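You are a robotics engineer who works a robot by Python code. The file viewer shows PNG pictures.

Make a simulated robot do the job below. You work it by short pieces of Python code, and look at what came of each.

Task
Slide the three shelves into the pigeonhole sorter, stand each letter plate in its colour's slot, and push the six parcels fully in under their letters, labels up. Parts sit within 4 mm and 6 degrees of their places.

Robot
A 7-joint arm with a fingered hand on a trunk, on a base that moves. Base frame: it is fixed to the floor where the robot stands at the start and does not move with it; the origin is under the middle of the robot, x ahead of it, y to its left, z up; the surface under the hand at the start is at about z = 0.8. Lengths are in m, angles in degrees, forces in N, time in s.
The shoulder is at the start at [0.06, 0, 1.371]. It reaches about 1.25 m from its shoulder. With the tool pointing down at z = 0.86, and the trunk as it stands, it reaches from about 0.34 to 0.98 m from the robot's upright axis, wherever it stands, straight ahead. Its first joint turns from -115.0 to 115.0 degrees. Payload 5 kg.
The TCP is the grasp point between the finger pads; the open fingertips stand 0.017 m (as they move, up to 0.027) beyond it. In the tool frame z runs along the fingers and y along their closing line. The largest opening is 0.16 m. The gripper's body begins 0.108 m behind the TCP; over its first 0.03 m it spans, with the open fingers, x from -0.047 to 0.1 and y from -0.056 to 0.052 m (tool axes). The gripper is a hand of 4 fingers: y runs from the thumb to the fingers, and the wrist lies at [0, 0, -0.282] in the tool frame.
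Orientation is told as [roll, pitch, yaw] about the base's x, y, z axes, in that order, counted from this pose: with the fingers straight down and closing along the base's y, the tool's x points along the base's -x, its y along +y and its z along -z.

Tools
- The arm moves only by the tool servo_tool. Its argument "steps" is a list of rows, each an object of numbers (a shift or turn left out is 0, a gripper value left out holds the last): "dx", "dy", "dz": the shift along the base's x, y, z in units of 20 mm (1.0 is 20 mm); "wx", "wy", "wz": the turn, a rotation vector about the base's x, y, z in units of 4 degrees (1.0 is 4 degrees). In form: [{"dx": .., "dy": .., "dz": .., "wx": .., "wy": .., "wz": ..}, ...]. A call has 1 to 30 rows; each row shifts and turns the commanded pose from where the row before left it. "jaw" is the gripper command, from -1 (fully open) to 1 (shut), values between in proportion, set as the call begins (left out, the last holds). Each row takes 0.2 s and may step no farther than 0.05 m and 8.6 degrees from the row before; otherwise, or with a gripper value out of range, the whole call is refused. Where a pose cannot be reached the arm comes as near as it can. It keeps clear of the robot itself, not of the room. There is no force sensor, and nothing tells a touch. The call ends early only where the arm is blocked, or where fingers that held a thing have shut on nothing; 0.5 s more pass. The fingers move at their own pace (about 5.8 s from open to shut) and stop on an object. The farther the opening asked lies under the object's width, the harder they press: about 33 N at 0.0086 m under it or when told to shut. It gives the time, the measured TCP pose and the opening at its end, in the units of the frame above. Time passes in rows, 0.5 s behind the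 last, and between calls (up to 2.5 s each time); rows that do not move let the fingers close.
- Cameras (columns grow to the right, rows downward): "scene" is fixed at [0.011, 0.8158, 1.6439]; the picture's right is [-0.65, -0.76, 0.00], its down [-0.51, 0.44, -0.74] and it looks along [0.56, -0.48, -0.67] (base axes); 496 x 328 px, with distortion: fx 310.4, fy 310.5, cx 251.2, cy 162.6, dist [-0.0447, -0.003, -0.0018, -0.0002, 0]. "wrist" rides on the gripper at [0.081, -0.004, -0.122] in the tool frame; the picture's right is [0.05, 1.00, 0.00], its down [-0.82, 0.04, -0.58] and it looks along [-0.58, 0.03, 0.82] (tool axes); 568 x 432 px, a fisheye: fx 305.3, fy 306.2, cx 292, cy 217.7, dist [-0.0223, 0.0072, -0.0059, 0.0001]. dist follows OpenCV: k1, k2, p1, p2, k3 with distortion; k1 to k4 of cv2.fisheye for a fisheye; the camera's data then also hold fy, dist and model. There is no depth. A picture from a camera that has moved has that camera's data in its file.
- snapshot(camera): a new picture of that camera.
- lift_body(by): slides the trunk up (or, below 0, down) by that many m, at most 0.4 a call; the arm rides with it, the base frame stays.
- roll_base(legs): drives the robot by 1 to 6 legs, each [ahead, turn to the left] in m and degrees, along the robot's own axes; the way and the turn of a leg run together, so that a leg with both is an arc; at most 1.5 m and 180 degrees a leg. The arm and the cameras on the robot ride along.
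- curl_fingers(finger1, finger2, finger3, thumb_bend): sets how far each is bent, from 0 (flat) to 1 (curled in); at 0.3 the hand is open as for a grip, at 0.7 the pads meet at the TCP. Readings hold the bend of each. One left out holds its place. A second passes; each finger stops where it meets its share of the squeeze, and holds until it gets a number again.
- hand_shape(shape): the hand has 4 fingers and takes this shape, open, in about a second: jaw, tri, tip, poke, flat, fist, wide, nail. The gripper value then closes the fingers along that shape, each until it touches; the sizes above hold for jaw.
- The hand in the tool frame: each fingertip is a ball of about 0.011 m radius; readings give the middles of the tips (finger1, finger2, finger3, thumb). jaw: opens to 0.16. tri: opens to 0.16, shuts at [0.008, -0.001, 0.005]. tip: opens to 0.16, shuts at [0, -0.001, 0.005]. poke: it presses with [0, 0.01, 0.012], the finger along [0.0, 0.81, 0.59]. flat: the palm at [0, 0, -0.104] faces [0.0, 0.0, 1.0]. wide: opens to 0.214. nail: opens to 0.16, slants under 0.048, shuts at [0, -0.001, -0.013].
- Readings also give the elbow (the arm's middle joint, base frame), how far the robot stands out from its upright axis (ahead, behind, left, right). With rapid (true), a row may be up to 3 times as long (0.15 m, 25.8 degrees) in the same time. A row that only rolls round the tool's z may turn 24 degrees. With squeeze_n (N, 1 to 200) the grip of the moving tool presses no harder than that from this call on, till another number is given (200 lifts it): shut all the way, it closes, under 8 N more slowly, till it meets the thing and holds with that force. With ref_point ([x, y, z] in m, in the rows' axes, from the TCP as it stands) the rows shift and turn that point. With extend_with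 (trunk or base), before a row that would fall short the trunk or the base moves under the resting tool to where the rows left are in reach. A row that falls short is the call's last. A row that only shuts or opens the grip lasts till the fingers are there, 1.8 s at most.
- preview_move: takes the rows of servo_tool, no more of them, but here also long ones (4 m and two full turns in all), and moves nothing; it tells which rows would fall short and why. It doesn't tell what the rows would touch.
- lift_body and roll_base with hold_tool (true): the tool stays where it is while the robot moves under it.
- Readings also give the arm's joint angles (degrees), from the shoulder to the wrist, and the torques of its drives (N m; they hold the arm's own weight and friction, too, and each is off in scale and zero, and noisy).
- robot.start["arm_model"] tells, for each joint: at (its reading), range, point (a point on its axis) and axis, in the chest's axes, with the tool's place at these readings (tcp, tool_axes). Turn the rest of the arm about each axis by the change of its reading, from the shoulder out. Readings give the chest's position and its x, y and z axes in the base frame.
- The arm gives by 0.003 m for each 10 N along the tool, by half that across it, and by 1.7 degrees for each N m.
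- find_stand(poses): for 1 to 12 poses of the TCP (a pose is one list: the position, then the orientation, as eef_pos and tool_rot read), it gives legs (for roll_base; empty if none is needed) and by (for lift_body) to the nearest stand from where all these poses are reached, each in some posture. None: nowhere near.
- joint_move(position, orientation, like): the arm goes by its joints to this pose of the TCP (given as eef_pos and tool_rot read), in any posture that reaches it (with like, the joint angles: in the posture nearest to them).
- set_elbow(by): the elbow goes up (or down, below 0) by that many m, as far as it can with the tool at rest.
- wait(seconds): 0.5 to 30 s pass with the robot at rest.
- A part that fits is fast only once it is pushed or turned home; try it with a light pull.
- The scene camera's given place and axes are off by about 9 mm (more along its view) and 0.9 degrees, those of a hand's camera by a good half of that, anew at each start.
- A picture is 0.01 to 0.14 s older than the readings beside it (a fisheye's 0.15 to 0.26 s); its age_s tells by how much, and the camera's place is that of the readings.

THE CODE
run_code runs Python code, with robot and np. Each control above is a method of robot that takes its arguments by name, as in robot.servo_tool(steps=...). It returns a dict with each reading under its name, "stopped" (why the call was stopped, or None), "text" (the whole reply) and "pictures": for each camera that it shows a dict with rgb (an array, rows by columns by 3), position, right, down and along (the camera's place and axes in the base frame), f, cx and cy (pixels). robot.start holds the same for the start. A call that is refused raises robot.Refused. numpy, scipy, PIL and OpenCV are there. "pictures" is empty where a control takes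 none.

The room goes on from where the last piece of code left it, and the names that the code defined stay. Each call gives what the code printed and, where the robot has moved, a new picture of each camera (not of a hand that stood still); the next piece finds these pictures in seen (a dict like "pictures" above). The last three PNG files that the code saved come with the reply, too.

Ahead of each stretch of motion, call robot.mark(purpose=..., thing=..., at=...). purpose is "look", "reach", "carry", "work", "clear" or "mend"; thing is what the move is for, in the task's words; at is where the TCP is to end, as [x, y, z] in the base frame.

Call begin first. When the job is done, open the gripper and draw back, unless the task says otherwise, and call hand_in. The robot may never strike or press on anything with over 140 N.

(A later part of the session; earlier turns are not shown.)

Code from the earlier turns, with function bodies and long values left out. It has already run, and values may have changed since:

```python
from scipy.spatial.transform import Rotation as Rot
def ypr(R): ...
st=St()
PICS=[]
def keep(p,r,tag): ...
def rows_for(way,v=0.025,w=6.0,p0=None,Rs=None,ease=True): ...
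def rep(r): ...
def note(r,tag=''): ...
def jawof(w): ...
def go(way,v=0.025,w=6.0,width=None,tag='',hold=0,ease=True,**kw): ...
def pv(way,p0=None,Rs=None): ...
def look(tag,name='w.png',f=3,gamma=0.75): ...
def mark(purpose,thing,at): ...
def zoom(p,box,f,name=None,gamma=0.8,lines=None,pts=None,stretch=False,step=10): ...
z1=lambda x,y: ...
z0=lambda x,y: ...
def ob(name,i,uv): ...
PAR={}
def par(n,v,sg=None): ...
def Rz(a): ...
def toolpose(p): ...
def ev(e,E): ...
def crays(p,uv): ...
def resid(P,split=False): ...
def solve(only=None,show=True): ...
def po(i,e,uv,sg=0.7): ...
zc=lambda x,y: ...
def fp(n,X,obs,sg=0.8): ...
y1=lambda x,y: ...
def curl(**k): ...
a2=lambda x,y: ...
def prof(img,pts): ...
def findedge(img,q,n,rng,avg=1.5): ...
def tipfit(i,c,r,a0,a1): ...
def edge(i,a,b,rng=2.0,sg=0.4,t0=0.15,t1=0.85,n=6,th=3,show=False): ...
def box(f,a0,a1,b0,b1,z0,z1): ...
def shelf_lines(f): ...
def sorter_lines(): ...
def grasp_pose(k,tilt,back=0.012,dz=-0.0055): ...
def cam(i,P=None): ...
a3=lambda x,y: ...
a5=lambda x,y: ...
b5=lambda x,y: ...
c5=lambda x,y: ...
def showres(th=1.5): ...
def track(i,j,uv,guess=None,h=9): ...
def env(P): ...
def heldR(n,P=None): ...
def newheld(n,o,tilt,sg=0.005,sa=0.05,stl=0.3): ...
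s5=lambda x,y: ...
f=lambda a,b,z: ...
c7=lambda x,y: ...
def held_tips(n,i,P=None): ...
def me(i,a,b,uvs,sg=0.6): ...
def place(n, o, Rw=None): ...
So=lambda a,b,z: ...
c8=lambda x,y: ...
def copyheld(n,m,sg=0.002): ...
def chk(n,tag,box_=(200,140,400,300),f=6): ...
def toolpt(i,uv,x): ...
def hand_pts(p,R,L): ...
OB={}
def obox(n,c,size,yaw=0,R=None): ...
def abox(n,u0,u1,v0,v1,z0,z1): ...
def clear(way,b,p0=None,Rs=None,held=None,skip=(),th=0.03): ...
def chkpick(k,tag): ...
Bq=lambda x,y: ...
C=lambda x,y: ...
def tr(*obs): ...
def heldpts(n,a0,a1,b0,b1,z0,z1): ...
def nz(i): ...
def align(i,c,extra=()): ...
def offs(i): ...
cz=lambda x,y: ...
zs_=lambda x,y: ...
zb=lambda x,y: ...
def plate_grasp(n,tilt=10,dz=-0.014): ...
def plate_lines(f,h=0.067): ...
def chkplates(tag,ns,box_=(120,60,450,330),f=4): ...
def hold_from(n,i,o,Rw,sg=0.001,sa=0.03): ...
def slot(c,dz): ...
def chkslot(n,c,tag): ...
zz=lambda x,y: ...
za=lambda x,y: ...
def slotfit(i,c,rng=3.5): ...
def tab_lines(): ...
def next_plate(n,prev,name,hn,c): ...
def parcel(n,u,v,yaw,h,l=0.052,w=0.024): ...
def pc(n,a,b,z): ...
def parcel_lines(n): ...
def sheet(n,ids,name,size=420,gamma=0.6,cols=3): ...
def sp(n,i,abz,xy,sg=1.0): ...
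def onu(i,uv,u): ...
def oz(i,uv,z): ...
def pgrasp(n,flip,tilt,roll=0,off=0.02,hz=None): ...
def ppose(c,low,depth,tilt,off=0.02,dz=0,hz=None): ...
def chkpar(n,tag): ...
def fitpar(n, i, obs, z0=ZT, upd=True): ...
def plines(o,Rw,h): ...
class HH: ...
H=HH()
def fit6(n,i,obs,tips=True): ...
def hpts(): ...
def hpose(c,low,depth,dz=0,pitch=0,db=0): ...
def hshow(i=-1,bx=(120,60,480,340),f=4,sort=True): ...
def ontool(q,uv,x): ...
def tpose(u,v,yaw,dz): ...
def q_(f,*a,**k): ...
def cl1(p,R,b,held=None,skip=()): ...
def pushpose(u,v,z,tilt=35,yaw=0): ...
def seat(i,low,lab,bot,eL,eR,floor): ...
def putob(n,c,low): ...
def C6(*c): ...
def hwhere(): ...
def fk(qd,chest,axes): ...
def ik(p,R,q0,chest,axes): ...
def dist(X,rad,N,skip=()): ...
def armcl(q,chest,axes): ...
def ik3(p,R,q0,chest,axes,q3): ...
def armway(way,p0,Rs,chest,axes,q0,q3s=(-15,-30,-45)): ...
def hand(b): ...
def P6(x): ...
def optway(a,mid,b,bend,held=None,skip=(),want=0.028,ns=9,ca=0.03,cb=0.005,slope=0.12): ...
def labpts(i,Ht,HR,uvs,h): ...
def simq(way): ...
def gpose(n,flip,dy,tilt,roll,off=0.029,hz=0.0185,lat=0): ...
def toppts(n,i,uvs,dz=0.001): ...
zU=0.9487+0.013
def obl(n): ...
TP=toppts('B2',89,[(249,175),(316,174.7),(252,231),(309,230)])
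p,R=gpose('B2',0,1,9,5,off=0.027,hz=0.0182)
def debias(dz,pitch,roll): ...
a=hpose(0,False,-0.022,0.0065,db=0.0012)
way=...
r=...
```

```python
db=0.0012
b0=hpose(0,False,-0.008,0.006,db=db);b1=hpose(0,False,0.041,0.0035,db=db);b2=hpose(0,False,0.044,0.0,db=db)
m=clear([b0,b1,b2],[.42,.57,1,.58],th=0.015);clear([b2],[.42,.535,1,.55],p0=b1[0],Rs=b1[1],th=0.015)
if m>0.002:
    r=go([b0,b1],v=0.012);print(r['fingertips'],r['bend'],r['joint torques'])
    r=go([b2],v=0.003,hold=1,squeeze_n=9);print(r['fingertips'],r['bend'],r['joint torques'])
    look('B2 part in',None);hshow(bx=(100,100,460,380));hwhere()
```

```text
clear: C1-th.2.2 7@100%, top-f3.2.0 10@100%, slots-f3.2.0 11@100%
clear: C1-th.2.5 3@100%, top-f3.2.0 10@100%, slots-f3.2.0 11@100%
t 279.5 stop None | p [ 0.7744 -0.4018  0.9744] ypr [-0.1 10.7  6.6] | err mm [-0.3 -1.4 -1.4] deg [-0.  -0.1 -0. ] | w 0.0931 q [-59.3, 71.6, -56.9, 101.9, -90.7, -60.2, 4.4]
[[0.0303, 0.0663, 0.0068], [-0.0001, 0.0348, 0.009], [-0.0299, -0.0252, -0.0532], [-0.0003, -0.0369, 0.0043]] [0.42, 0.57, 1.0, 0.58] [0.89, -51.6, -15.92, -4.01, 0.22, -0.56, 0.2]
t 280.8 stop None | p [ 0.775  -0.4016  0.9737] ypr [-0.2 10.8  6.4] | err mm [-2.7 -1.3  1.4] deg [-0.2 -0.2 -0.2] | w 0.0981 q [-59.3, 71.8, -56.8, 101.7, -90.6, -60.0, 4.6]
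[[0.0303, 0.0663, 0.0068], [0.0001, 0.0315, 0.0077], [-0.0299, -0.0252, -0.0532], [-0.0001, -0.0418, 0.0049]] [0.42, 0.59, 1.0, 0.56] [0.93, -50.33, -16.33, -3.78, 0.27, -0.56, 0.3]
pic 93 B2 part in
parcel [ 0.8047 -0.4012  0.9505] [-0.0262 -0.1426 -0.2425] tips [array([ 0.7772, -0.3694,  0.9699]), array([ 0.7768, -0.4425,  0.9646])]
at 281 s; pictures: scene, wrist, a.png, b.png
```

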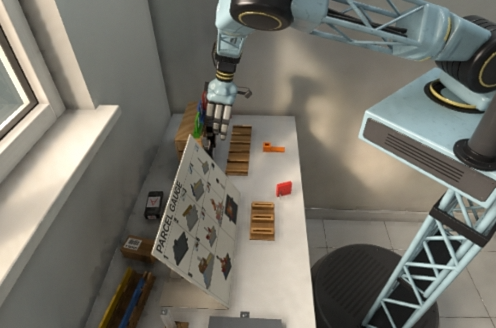

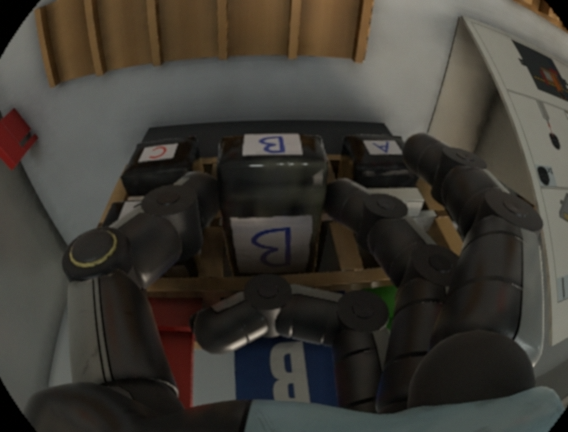

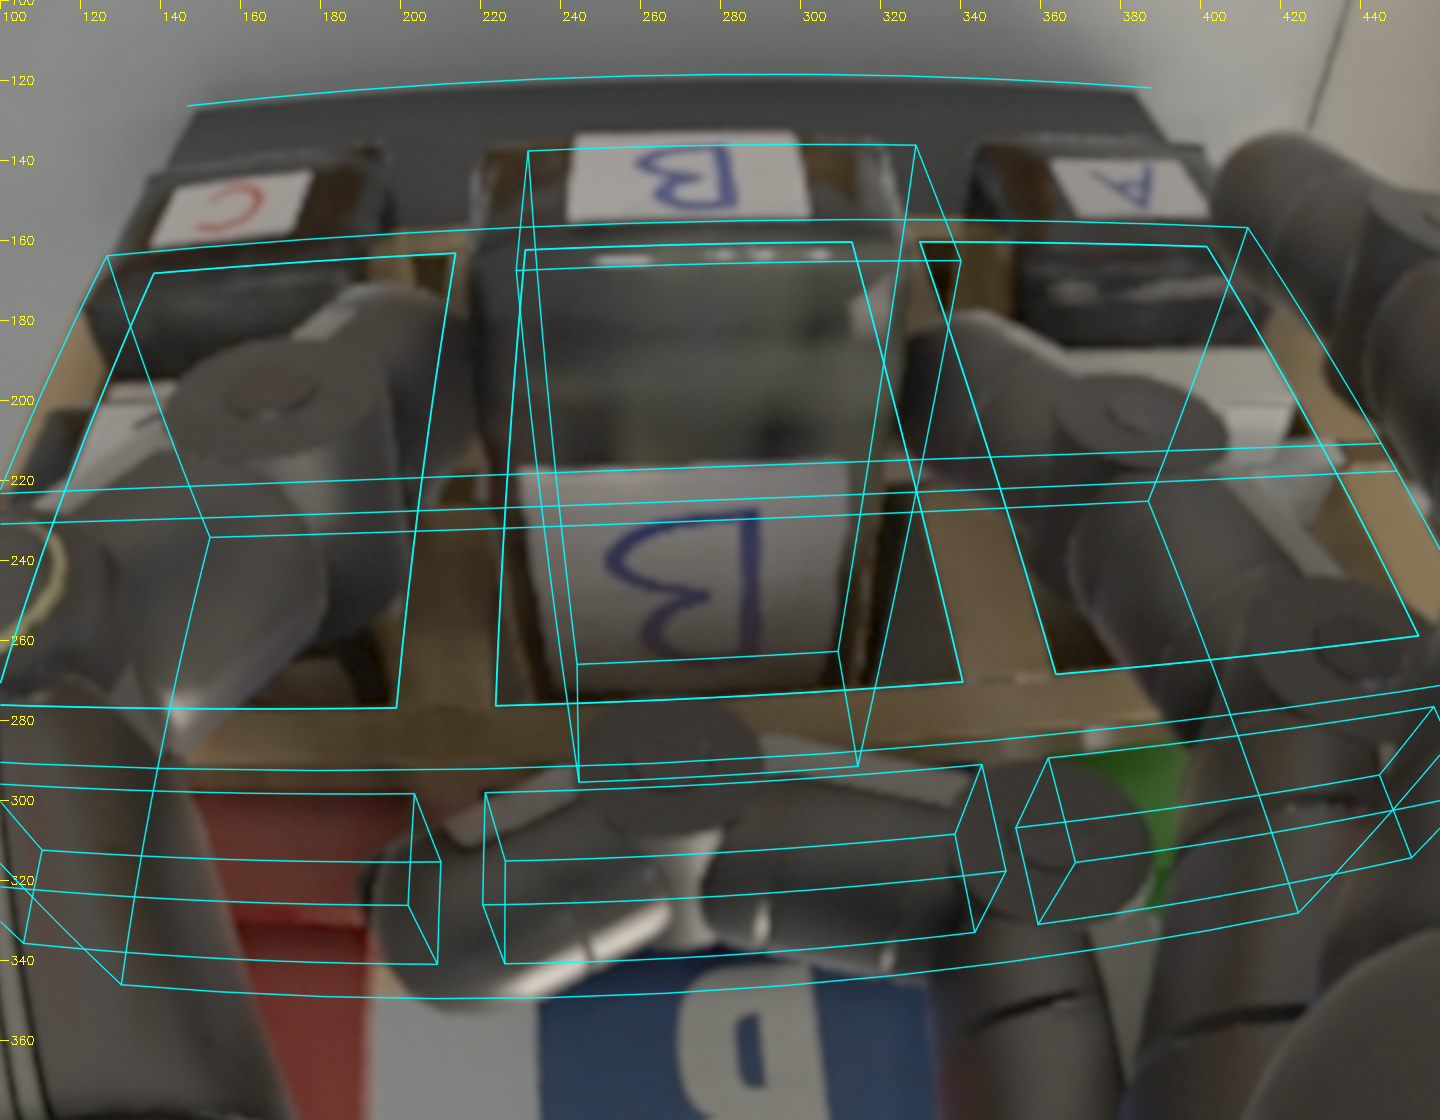

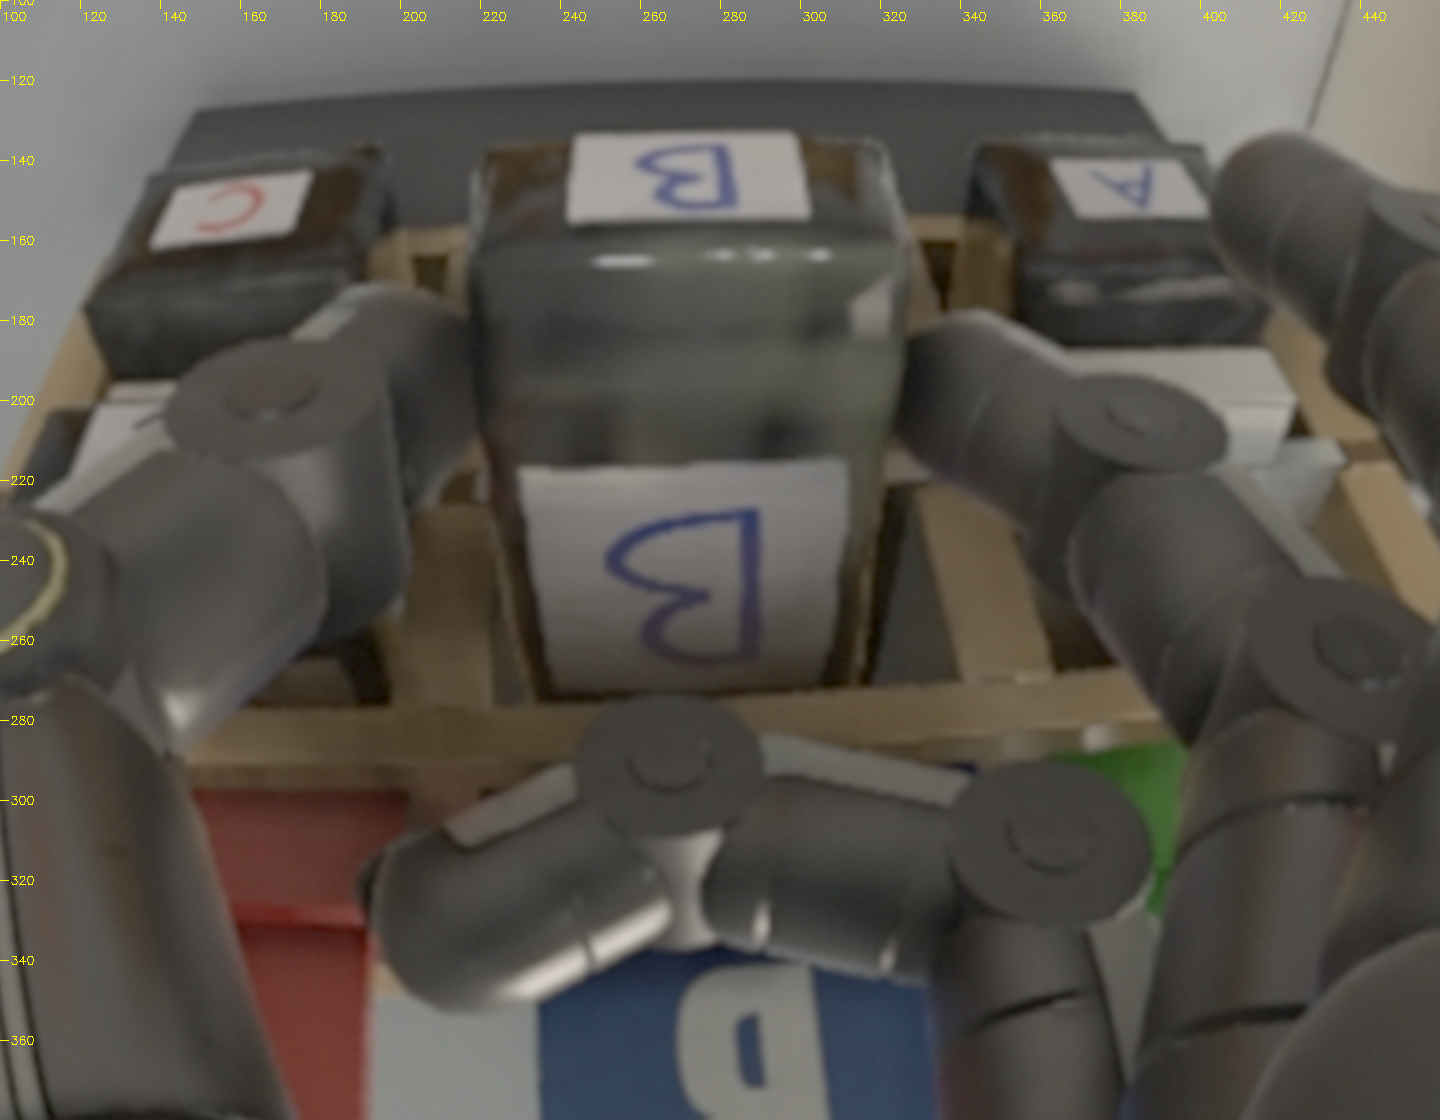

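```python
r=go([(st.p+[0.004,0.0045,0.0005],None)],v=0.004)
e=pushpose(0.734,-0.4005,zU,14)
mark('clear','flat parcel B',e[0])
curl(finger2=0.54,thumb_bend=0.525)
look('B2 released',None);hshow(bx=(100,100,460,380));hwhere()
```

```text
t 281.9 stop None | p [ 0.7812 -0.3948  0.9735] ypr [-0.2 10.7  6.4] | err mm [-0.5  1.   0.7] deg [-0.2 -0.1 -0.2] | w 0.0969 q [-59.8, 71.7, -56.7, 101.3, -90.7, -59.8, 5.4]
t 283.1 stop None | p [ 0.781  -0.3951  0.9738] ypr [-0.2 10.8  6.4] | err mm [-0.7  0.7  1. ] deg [-0.2 -0.2 -0.2] | w 0.1046 q [-59.7, 71.7, -56.7, 101.3, -90.7, -59.9, 5.3]
  tips [[0.0303, 0.0663, 0.0068], [-0.0003, 0.0405, 0.0085], [-0.0299, -0.0252, -0.0532], [0.0005, -0.0486, 0.0037]] bend [0.42, 0.54, 1.0, 0.52]
pic 94 B2 released
parcel [ 0.8102 -0.3951  0.9504] [-0.0374 -0.1695 -0.2169] tips [array([ 0.7832, -0.3542,  0.9701]), array([ 0.7814, -0.4433,  0.9647])]
at 283 s; pictures: scene, wrist, a.png, b.png
```

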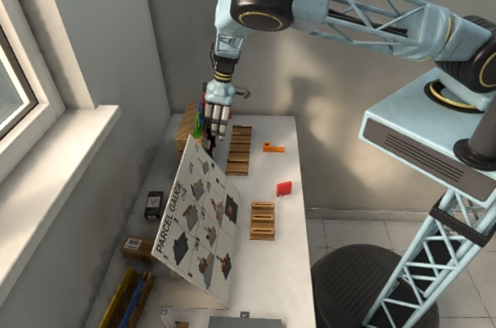

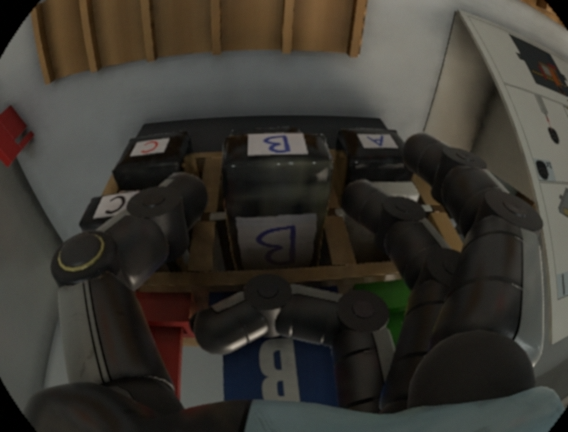

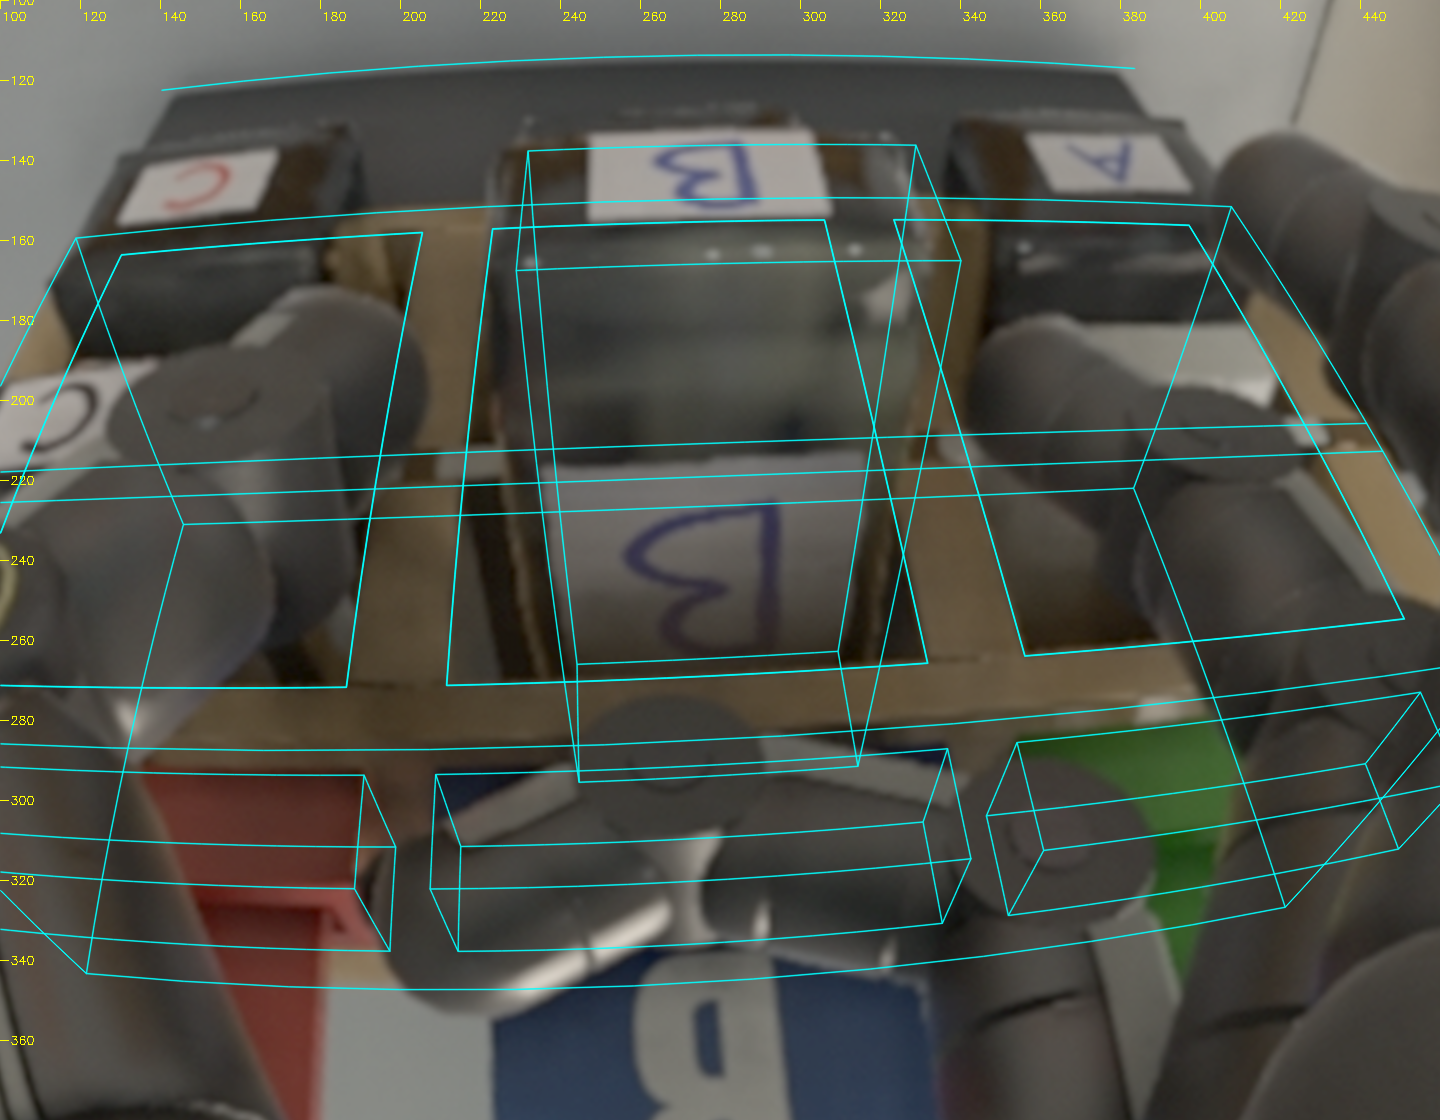

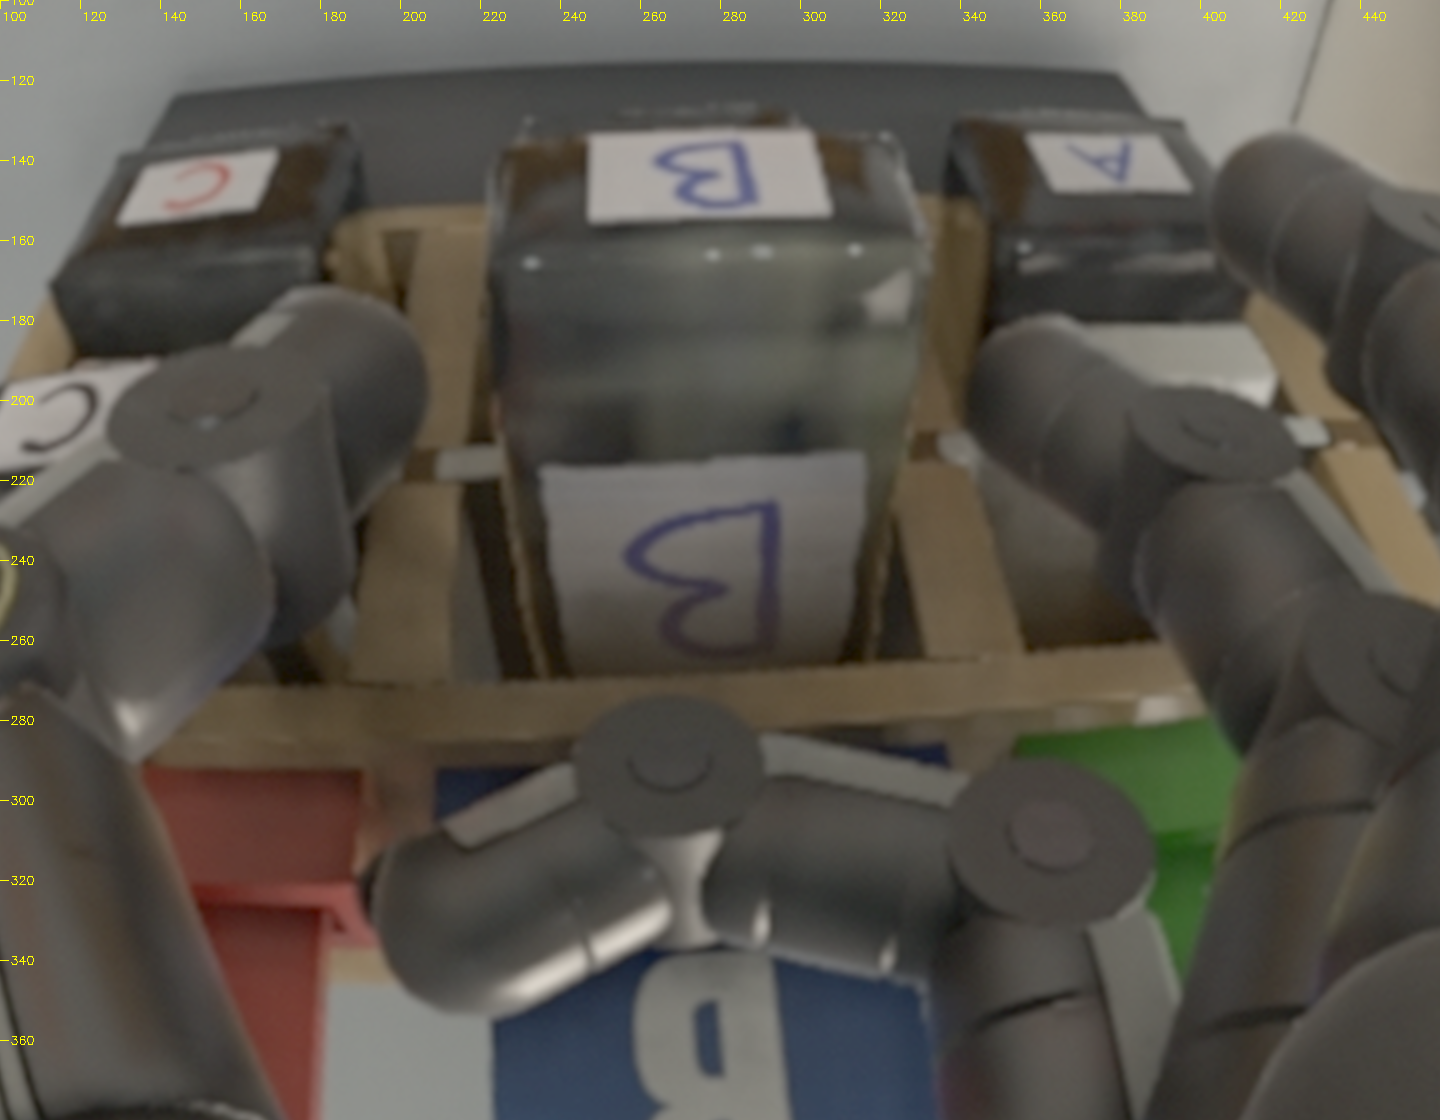

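```python
import inspect
print(st.p, ypr(st.R))
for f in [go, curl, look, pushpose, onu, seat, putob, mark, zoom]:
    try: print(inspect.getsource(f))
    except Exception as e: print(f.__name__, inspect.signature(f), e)
print(OB.keys())
print(PAR)
```

```text
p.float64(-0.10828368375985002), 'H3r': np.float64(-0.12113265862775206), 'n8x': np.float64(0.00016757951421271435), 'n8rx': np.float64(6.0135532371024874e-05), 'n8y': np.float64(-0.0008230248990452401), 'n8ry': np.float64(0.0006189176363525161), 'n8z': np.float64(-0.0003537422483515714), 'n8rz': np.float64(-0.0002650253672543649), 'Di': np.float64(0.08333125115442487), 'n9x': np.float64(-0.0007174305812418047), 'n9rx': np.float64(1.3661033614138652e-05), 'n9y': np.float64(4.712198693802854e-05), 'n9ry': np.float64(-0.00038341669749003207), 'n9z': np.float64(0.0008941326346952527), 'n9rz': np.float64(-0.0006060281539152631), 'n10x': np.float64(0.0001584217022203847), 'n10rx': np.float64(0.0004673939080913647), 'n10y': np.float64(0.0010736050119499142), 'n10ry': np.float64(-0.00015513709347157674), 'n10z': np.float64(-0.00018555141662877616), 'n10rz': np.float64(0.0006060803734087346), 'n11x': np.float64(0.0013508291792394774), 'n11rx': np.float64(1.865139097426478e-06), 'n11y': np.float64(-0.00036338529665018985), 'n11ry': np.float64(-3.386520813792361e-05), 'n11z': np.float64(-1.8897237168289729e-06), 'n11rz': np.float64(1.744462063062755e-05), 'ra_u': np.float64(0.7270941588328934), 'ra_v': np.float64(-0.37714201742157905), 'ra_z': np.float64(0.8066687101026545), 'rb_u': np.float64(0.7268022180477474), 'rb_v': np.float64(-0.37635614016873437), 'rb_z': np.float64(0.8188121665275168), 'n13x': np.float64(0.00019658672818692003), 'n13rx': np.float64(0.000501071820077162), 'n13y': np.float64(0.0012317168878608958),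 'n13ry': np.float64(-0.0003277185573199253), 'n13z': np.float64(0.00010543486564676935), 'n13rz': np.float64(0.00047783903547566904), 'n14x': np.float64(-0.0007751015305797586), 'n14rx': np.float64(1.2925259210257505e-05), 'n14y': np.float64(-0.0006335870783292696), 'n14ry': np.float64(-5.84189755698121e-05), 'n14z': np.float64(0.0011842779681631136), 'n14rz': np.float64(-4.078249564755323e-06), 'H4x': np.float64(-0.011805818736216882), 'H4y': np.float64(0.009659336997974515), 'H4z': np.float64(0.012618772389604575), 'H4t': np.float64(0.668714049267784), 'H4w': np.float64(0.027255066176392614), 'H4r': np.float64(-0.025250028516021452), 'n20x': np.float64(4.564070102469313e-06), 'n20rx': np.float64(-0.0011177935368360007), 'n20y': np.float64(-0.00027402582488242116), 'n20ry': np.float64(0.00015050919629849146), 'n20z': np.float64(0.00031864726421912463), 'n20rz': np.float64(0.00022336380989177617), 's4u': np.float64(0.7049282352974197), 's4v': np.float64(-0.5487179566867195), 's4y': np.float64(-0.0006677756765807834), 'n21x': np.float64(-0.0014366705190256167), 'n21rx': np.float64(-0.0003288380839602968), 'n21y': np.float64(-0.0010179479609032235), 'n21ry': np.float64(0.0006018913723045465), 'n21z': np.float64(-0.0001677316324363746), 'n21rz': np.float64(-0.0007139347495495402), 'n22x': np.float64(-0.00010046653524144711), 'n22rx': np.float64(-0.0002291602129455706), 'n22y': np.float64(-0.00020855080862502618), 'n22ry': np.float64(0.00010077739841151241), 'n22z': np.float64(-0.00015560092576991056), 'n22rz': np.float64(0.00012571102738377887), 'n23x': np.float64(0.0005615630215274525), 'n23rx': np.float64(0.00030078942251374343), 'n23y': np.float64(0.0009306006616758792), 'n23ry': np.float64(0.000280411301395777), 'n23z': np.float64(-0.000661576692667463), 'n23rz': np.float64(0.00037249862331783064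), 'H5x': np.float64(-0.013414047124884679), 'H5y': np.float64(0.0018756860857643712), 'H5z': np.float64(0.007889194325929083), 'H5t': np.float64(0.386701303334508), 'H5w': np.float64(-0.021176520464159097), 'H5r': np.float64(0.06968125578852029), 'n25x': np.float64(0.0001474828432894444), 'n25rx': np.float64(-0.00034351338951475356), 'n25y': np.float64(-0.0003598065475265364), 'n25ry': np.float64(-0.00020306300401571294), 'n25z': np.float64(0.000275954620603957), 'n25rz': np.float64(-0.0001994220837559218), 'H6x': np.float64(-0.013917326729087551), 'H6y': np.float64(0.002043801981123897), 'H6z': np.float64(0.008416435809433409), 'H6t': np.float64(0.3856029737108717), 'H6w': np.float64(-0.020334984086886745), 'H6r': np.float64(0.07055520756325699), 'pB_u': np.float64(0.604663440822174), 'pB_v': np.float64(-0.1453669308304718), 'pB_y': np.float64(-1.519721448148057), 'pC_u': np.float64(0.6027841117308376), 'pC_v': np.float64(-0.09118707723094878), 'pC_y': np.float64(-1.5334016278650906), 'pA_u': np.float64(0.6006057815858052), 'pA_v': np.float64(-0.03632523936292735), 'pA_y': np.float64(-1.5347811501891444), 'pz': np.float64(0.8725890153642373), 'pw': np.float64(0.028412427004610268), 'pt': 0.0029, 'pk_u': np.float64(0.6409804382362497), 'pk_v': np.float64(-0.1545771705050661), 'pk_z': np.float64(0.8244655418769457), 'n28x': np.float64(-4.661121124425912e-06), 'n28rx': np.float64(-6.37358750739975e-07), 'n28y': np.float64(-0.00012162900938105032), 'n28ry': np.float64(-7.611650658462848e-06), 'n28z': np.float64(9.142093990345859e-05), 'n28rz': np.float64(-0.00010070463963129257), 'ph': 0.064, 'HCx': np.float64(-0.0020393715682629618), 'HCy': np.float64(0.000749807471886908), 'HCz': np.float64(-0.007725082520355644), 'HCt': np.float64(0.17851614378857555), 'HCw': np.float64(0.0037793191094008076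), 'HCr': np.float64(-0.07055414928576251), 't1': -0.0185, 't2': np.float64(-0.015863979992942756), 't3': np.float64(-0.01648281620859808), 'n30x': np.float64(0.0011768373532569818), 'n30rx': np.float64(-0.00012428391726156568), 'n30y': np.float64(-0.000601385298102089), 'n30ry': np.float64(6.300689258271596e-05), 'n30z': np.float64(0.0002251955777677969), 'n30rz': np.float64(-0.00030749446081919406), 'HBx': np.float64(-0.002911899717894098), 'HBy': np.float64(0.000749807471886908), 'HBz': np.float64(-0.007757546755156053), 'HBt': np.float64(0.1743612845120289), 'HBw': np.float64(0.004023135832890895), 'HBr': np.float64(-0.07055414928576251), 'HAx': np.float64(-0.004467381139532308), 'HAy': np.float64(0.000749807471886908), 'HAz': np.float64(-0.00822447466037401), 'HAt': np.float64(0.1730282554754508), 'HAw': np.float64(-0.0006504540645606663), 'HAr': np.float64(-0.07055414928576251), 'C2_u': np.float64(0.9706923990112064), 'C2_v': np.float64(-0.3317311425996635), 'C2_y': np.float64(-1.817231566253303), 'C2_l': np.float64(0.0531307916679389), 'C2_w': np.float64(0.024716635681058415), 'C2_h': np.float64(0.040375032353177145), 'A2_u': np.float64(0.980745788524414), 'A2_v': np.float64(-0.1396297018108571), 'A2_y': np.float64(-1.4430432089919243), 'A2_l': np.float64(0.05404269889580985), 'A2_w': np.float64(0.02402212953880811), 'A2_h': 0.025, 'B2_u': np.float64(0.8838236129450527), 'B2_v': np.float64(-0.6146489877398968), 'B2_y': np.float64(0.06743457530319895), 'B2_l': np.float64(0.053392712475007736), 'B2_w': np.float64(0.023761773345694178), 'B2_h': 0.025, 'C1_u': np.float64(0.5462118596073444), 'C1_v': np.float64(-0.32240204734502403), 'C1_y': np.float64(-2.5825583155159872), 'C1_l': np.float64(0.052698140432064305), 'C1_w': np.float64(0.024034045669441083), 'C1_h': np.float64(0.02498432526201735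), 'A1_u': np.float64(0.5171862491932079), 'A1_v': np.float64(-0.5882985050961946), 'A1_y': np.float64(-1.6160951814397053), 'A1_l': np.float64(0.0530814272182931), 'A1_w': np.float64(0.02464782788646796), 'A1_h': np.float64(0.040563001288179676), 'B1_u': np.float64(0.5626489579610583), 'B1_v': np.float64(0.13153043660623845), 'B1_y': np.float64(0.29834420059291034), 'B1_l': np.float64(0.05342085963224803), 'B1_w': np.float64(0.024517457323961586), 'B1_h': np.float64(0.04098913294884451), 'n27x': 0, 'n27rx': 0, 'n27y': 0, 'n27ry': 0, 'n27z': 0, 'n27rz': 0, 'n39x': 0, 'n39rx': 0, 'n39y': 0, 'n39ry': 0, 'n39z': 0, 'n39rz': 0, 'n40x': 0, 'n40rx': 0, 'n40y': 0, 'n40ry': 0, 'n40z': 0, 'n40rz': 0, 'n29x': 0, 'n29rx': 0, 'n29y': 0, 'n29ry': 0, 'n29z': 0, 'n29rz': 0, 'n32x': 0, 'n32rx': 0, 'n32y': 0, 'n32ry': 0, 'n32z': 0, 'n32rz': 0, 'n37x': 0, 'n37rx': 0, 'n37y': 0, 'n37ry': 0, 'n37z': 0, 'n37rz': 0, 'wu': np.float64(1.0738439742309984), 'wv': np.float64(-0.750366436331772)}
at 283 s; pictures: none, as the robot has not moved
```

```python
print(st.p, ypr(st.R))
print(OB.keys())
```

```text
[ 0.7817 -0.3958  0.9728] [-0.0213 10.6058  6.6313]
dict_keys(['table', 'wallR', 'wallB', 'slots', 'rack', 'rail0', 'rail1', 'rail2', 'rail3', 'rail4', 'rail5', 'board', 'orange', 'red1', 'tab1', 'tab2', 'red2', 'prack', 'tab3', 'qC', 'qB', 'sill', 'prop', 'brown', 'orange2', 'gauge', 'qA', 'plinth', 'top', 'back', 'shelves', 'div0', 'div1', 'div2', 'div3', 'A2', 'A1', 'B1', 'knob', 'C2', 'brkR', 'brkL', 'C1'])
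at 283 s; pictures: none, as the robot has not moved
```

```python
mark('reach','flat parcel B (rear face, to push)',pushpose(0.734,-0.399,zU,14)[0])
go([(st.p+[-0.040,0,0],None), pushpose(0.734,-0.399,zU,14)],v=0.014,hold=1,squeeze_n=33)
curl(finger2=0.67,thumb_bend=0.68)
look('B2 push',None)
i=len(PICS)-1; print(i)
zoom(PICS[i],(120,40,480,320),4,'w.png',0.75,lines=sorter_lines(),step=20)
```

```text
t 284.7 stop None | p [ 0.7329 -0.4008  0.9665] ypr [ 0.4 14.2  0. ] | err mm [ 0.1 -1.8 -0.1] deg [ 0.  -0.2  0.4] | w 0.1047 q [-63.3, 70.6, -56.8, 112.2, -80.3, -53.4, -7.8]
t 285.7 stop None | p [ 0.7329 -0.4004  0.9665] ypr [ 0.4 14.1 -0.1] | err mm [ 0.1 -1.4 -0.1] deg [-0.1 -0.1  0.4] | w 0.0751 q [-63.3, 70.7, -56.8, 112.1, -80.4, -53.3, -7.6]
  tips [[0.0303, 0.0663, 0.0068], [-0.0003, 0.0172, 0.0061], [-0.0299, -0.0252, -0.0532], [-0.0013, -0.0184, 0.0041]] bend [0.42, 0.66, 1.0, 0.68]
pic 95 B2 push
95
at 286 s; pictures: scene, wrist, w.png
```

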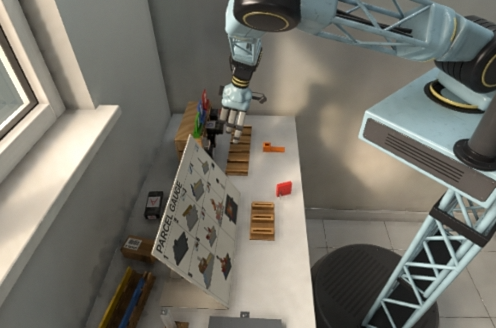

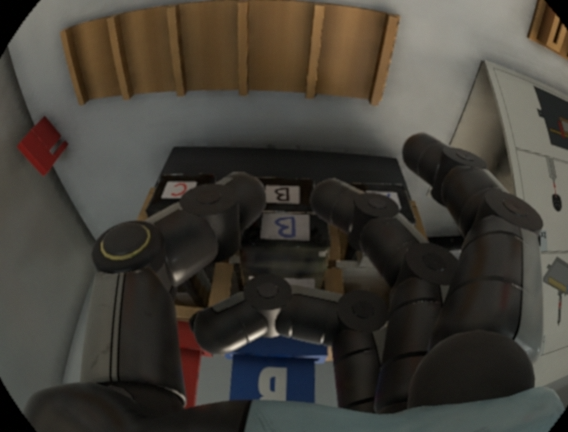

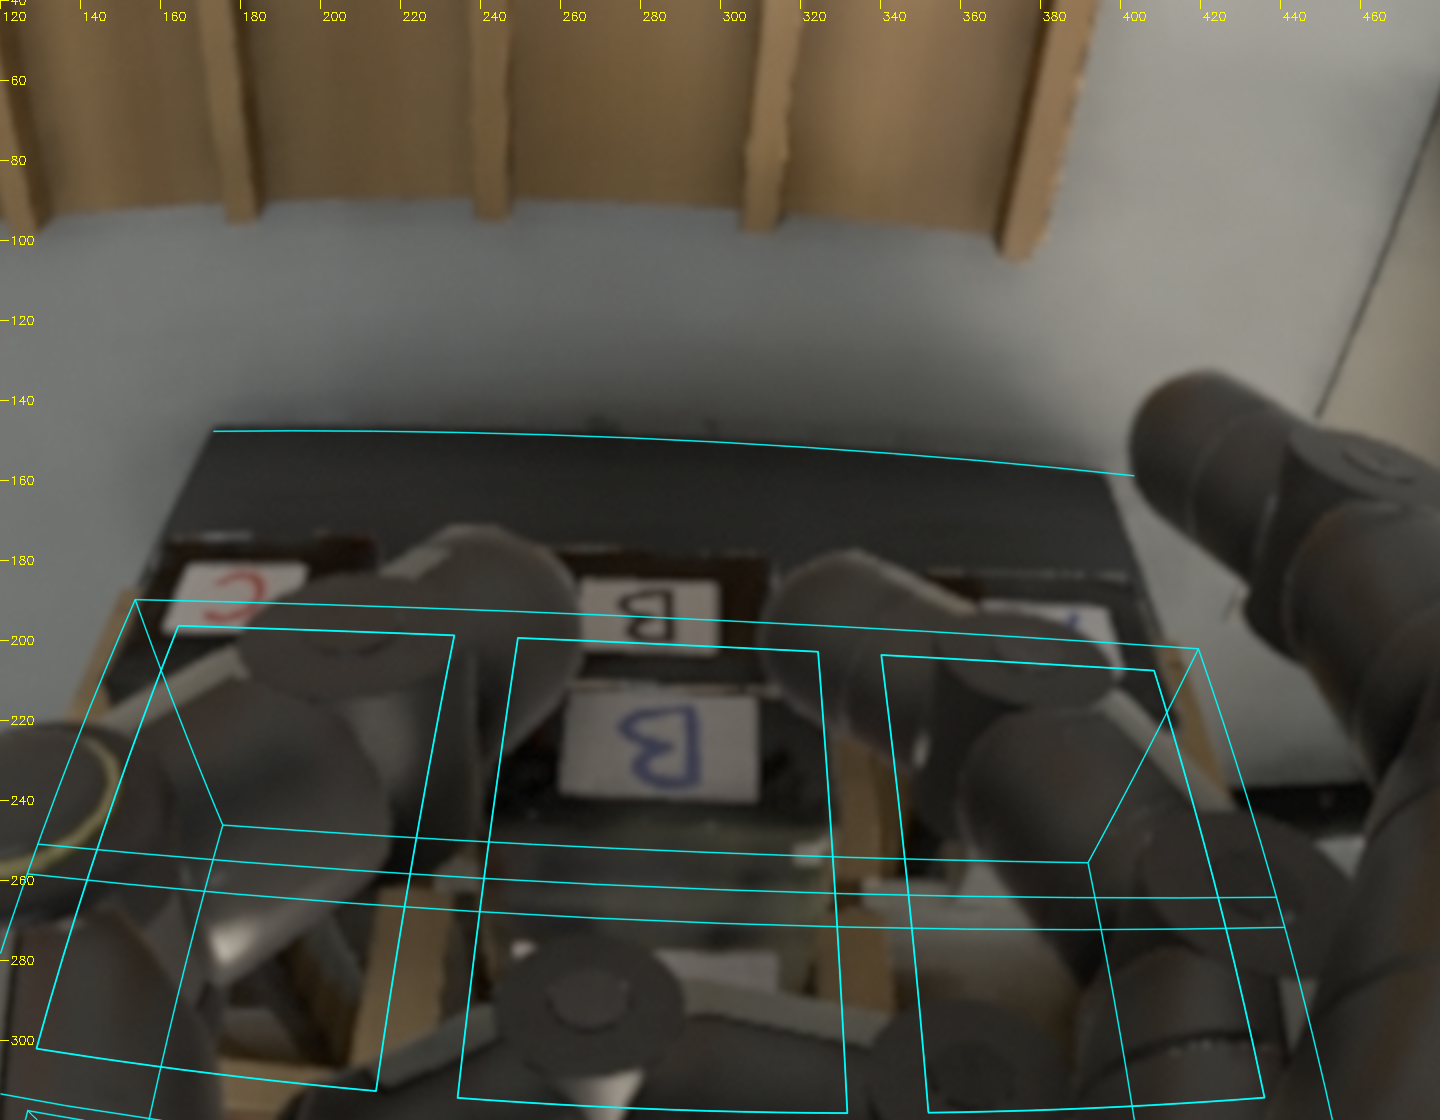

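```python
snap_=look('B2 push b',None)
i=len(PICS)-1
zoom(PICS[i],(190,170,370,330),8,'w.png',0.6,step=10)
```

```text
pic 96 B2 push b
at 286 s; pictures: w.png
```

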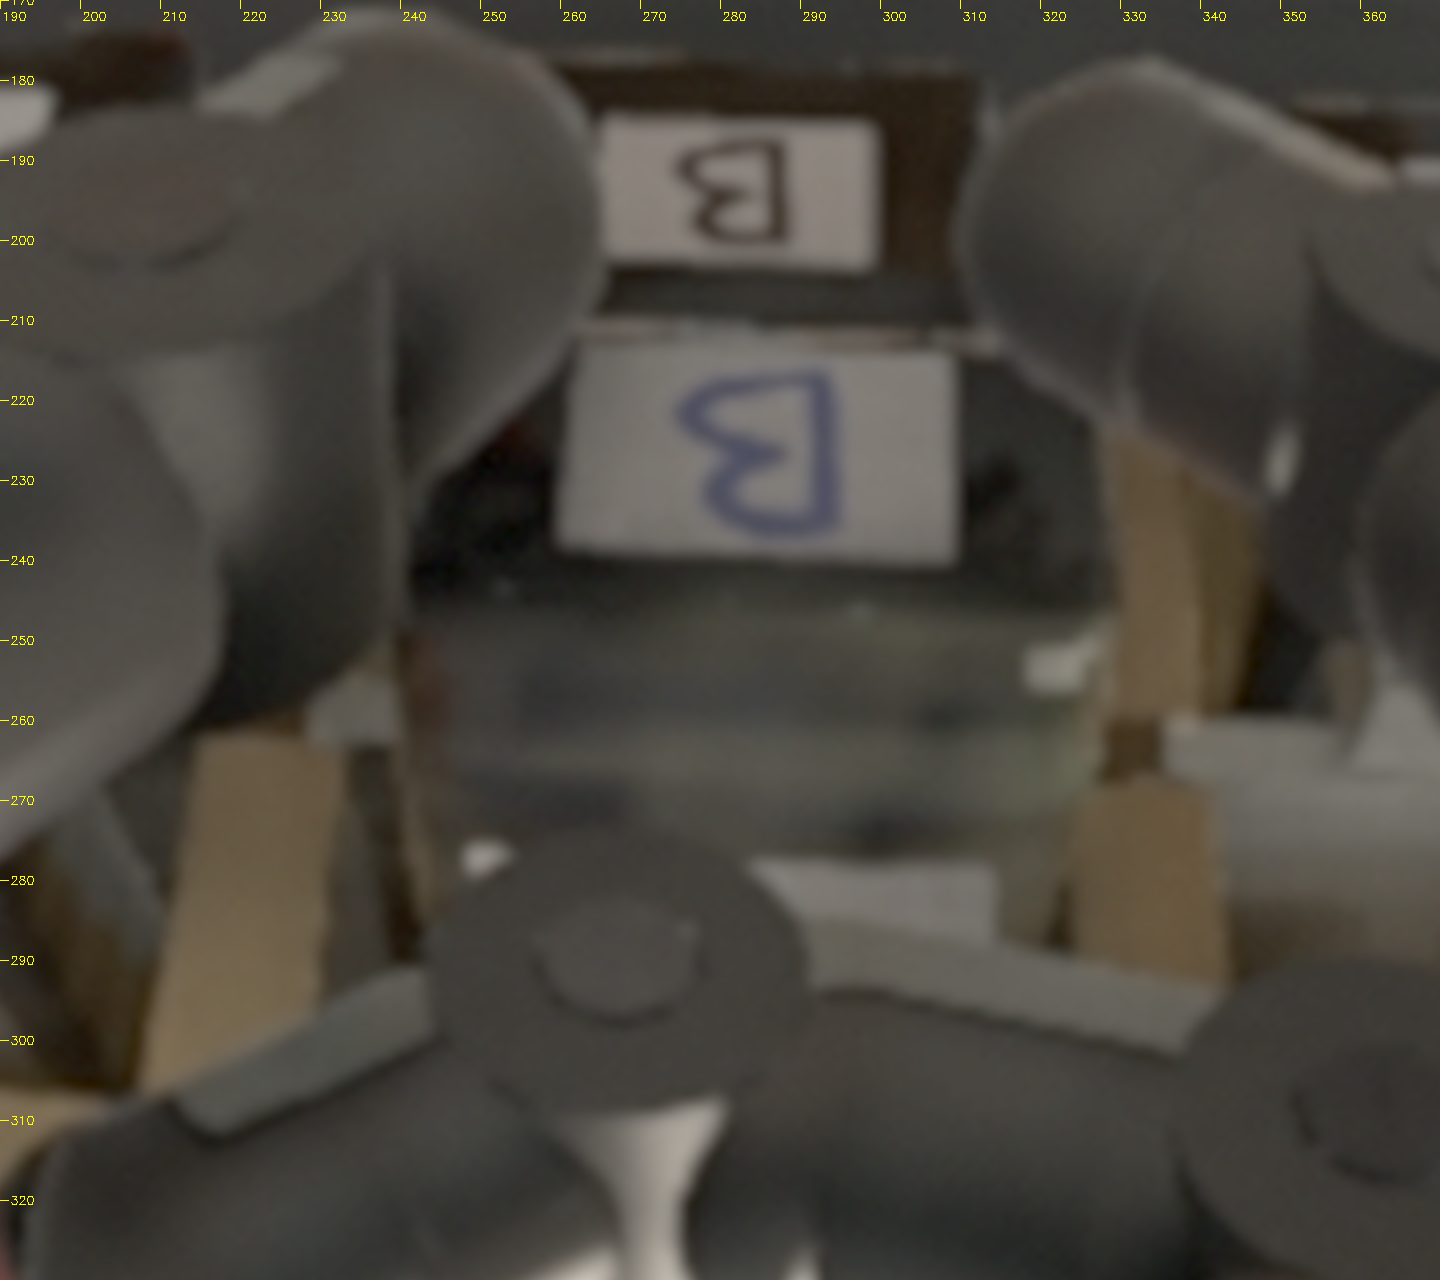

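```python
i=96
lab=[onu(i,uv,0.757) for uv in [(261.5,213),(309.3,214.2),(259.3,238.5),(309.7,240.7)]]
print(np.array(lab)); labc=np.mean(lab,0)
e=[onu(i,uv,0.816) for uv in [(233,263),(230,290),(214.5,262),(207.5,305),(324,270),(324.5,287),(341.5,270),(343.5,292)]]
print(np.array(e))
print('label v',labc[1],'cell centre',np.mean([x[1] for x in e]))
print([onu(i,uv,0.757) for uv in [(239.5,247),(329,248)]])
print('top label', [oz(i,uv,0.9745) for uv in [(248,275.5),(314,278.5)]])
print('lower label',[onu(i,uv,0.792) for uv in [(265,184.3),(299.8,185.3),(265,203),(299.8,204)]])
```

```text
[[ 0.757  -0.4118  0.9503]
 [ 0.757  -0.384   0.9494]
 [ 0.757  -0.4116  0.9688]
 [ 0.757  -0.3842  0.9686]]
[[ 0.816  -0.4345  0.9487]
 [ 0.816  -0.4339  0.9712]
 [ 0.816  -0.4486  0.9489]
 [ 0.816  -0.4482  0.9843]
 [ 0.816  -0.367   0.9509]
 [ 0.816  -0.3673  0.9651]
 [ 0.816  -0.3538  0.9505]
 [ 0.816  -0.3537  0.9689]]
label v -0.39791843074934985 cell centre -0.40087080082145343
[array([ 0.757 , -0.4217,  0.9751]), array([ 0.757 , -0.3738,  0.9729])]
top label [array([ 0.7879, -0.419 ,  0.9745]), array([ 0.7878, -0.3784,  0.9745])]
lower label [array([ 0.792 , -0.4148,  0.8885]), array([ 0.792 , -0.3868,  0.8876]), array([ 0.792 , -0.4132,  0.9091]), array([ 0.792 , -0.3868,  0.9083])]
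at 286 s; pictures: none, as the robot has not moved
```

```python
mark('work','flat parcel B (push fully in)',pushpose(0.780,-0.400,zU,14)[0])
go([pushpose(0.744,-0.398,zU,14),pushpose(0.774,-0.4003,zU,14),pushpose(0.782,-0.4003,zU,14)],v=0.008,hold=2)
look('B2 pushed',None)
i=len(PICS)-1
zoom(PICS[i],(150,120,430,340),5,'w.png',0.6,step=10)
```

```text
t 287.9 stop None | p [ 0.7759 -0.4026  0.9667] ypr [-0.  13.8 -0.2] | err mm [-4.9 -2.3  0.1] deg [-0.2  0.2 -0. ] | w 0.0736 q [-63.0, 72.2, -57.1, 105.6, -84.1, -53.2, -0.2]
pic 97 B2 pushed
at 288 s; pictures: scene, wrist, w.png
```

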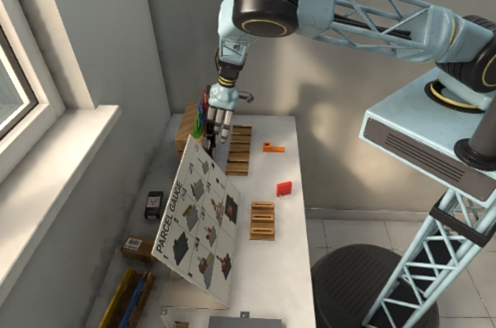

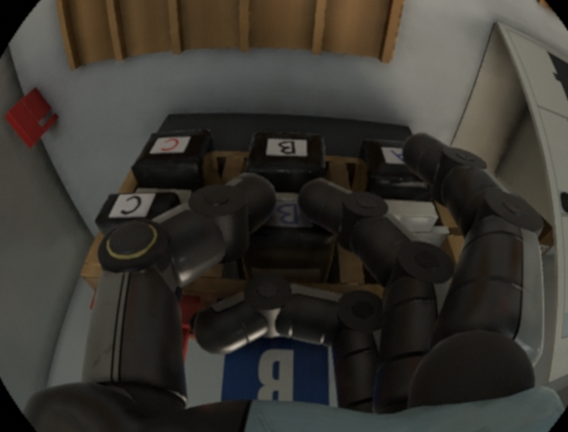

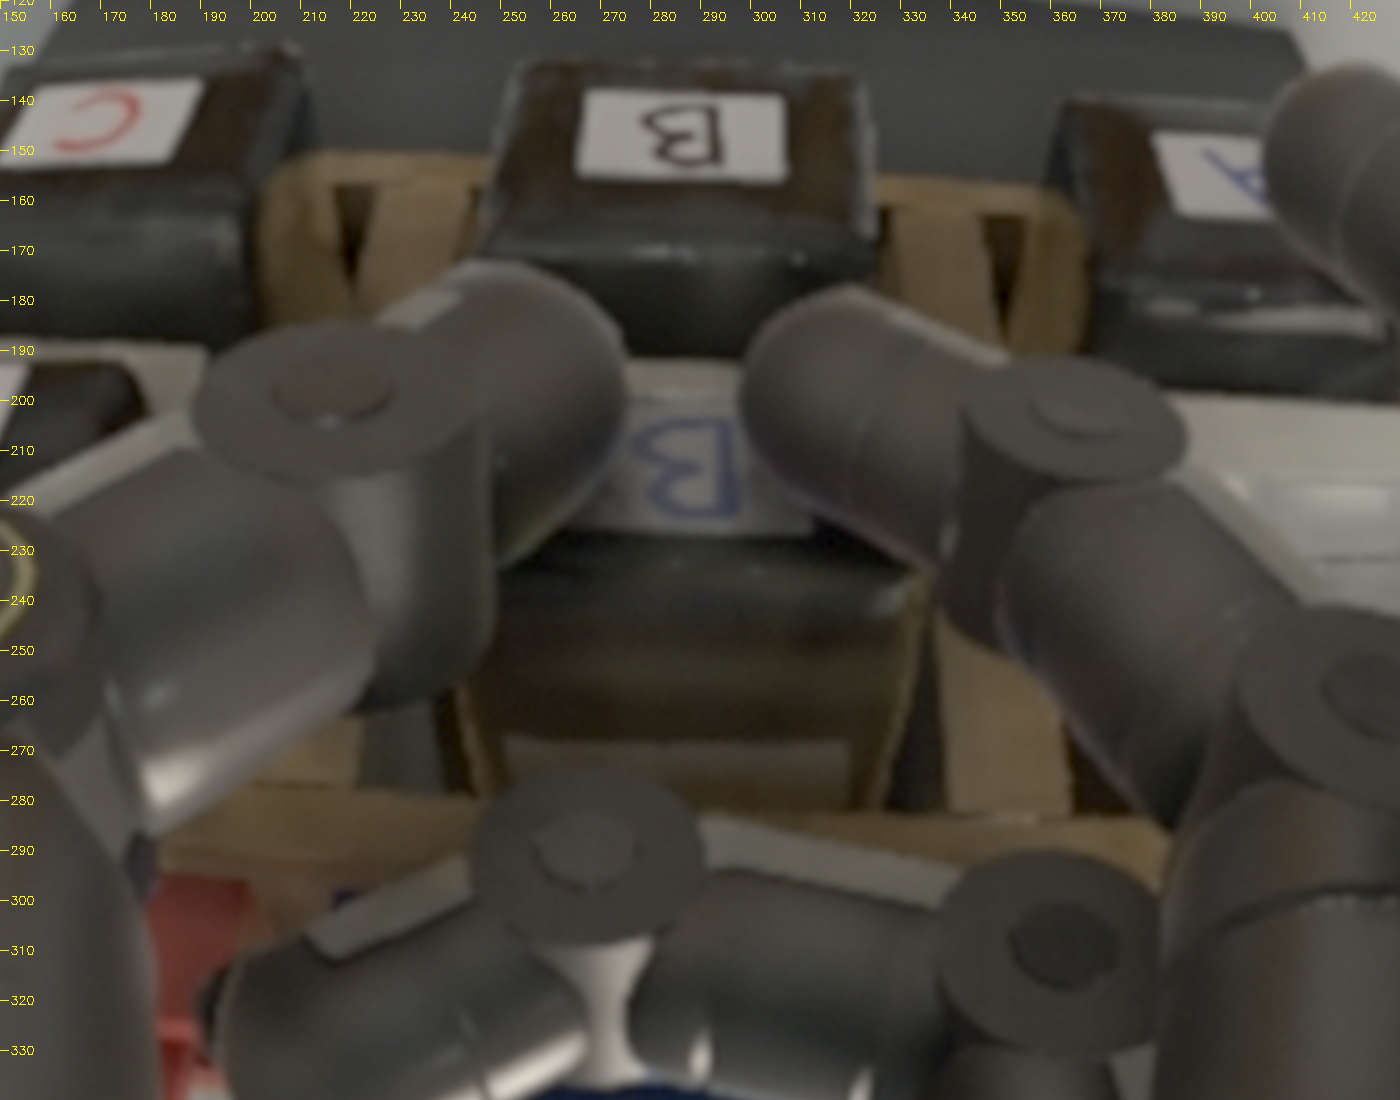

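```python
i=97
zoom(PICS[i],(200,190,380,300),8,'w.png',0.5,step=10)
e=[onu(i,uv,0.816) for uv in [(222,265),(221,277),(337,252),(339.5,280)]]
print(np.array(e), np.mean([x[1] for x in e]))
tl=[oz(i,uv,0.9745) for uv in [(251,267),(320,268.5)]]; print(tl, np.mean(tl,0))
```

```text
[[ 0.816  -0.4349  0.9786]
 [ 0.816  -0.4343  0.9865]
 [ 0.816  -0.3683  0.9657]
 [ 0.816  -0.3682  0.9849]] -0.4013900571264738
[array([ 0.8228, -0.4189,  0.9745]), array([ 0.821 , -0.3782,  0.9745])] [ 0.8219 -0.3985  0.9745]
at 288 s; pictures: w.png
```

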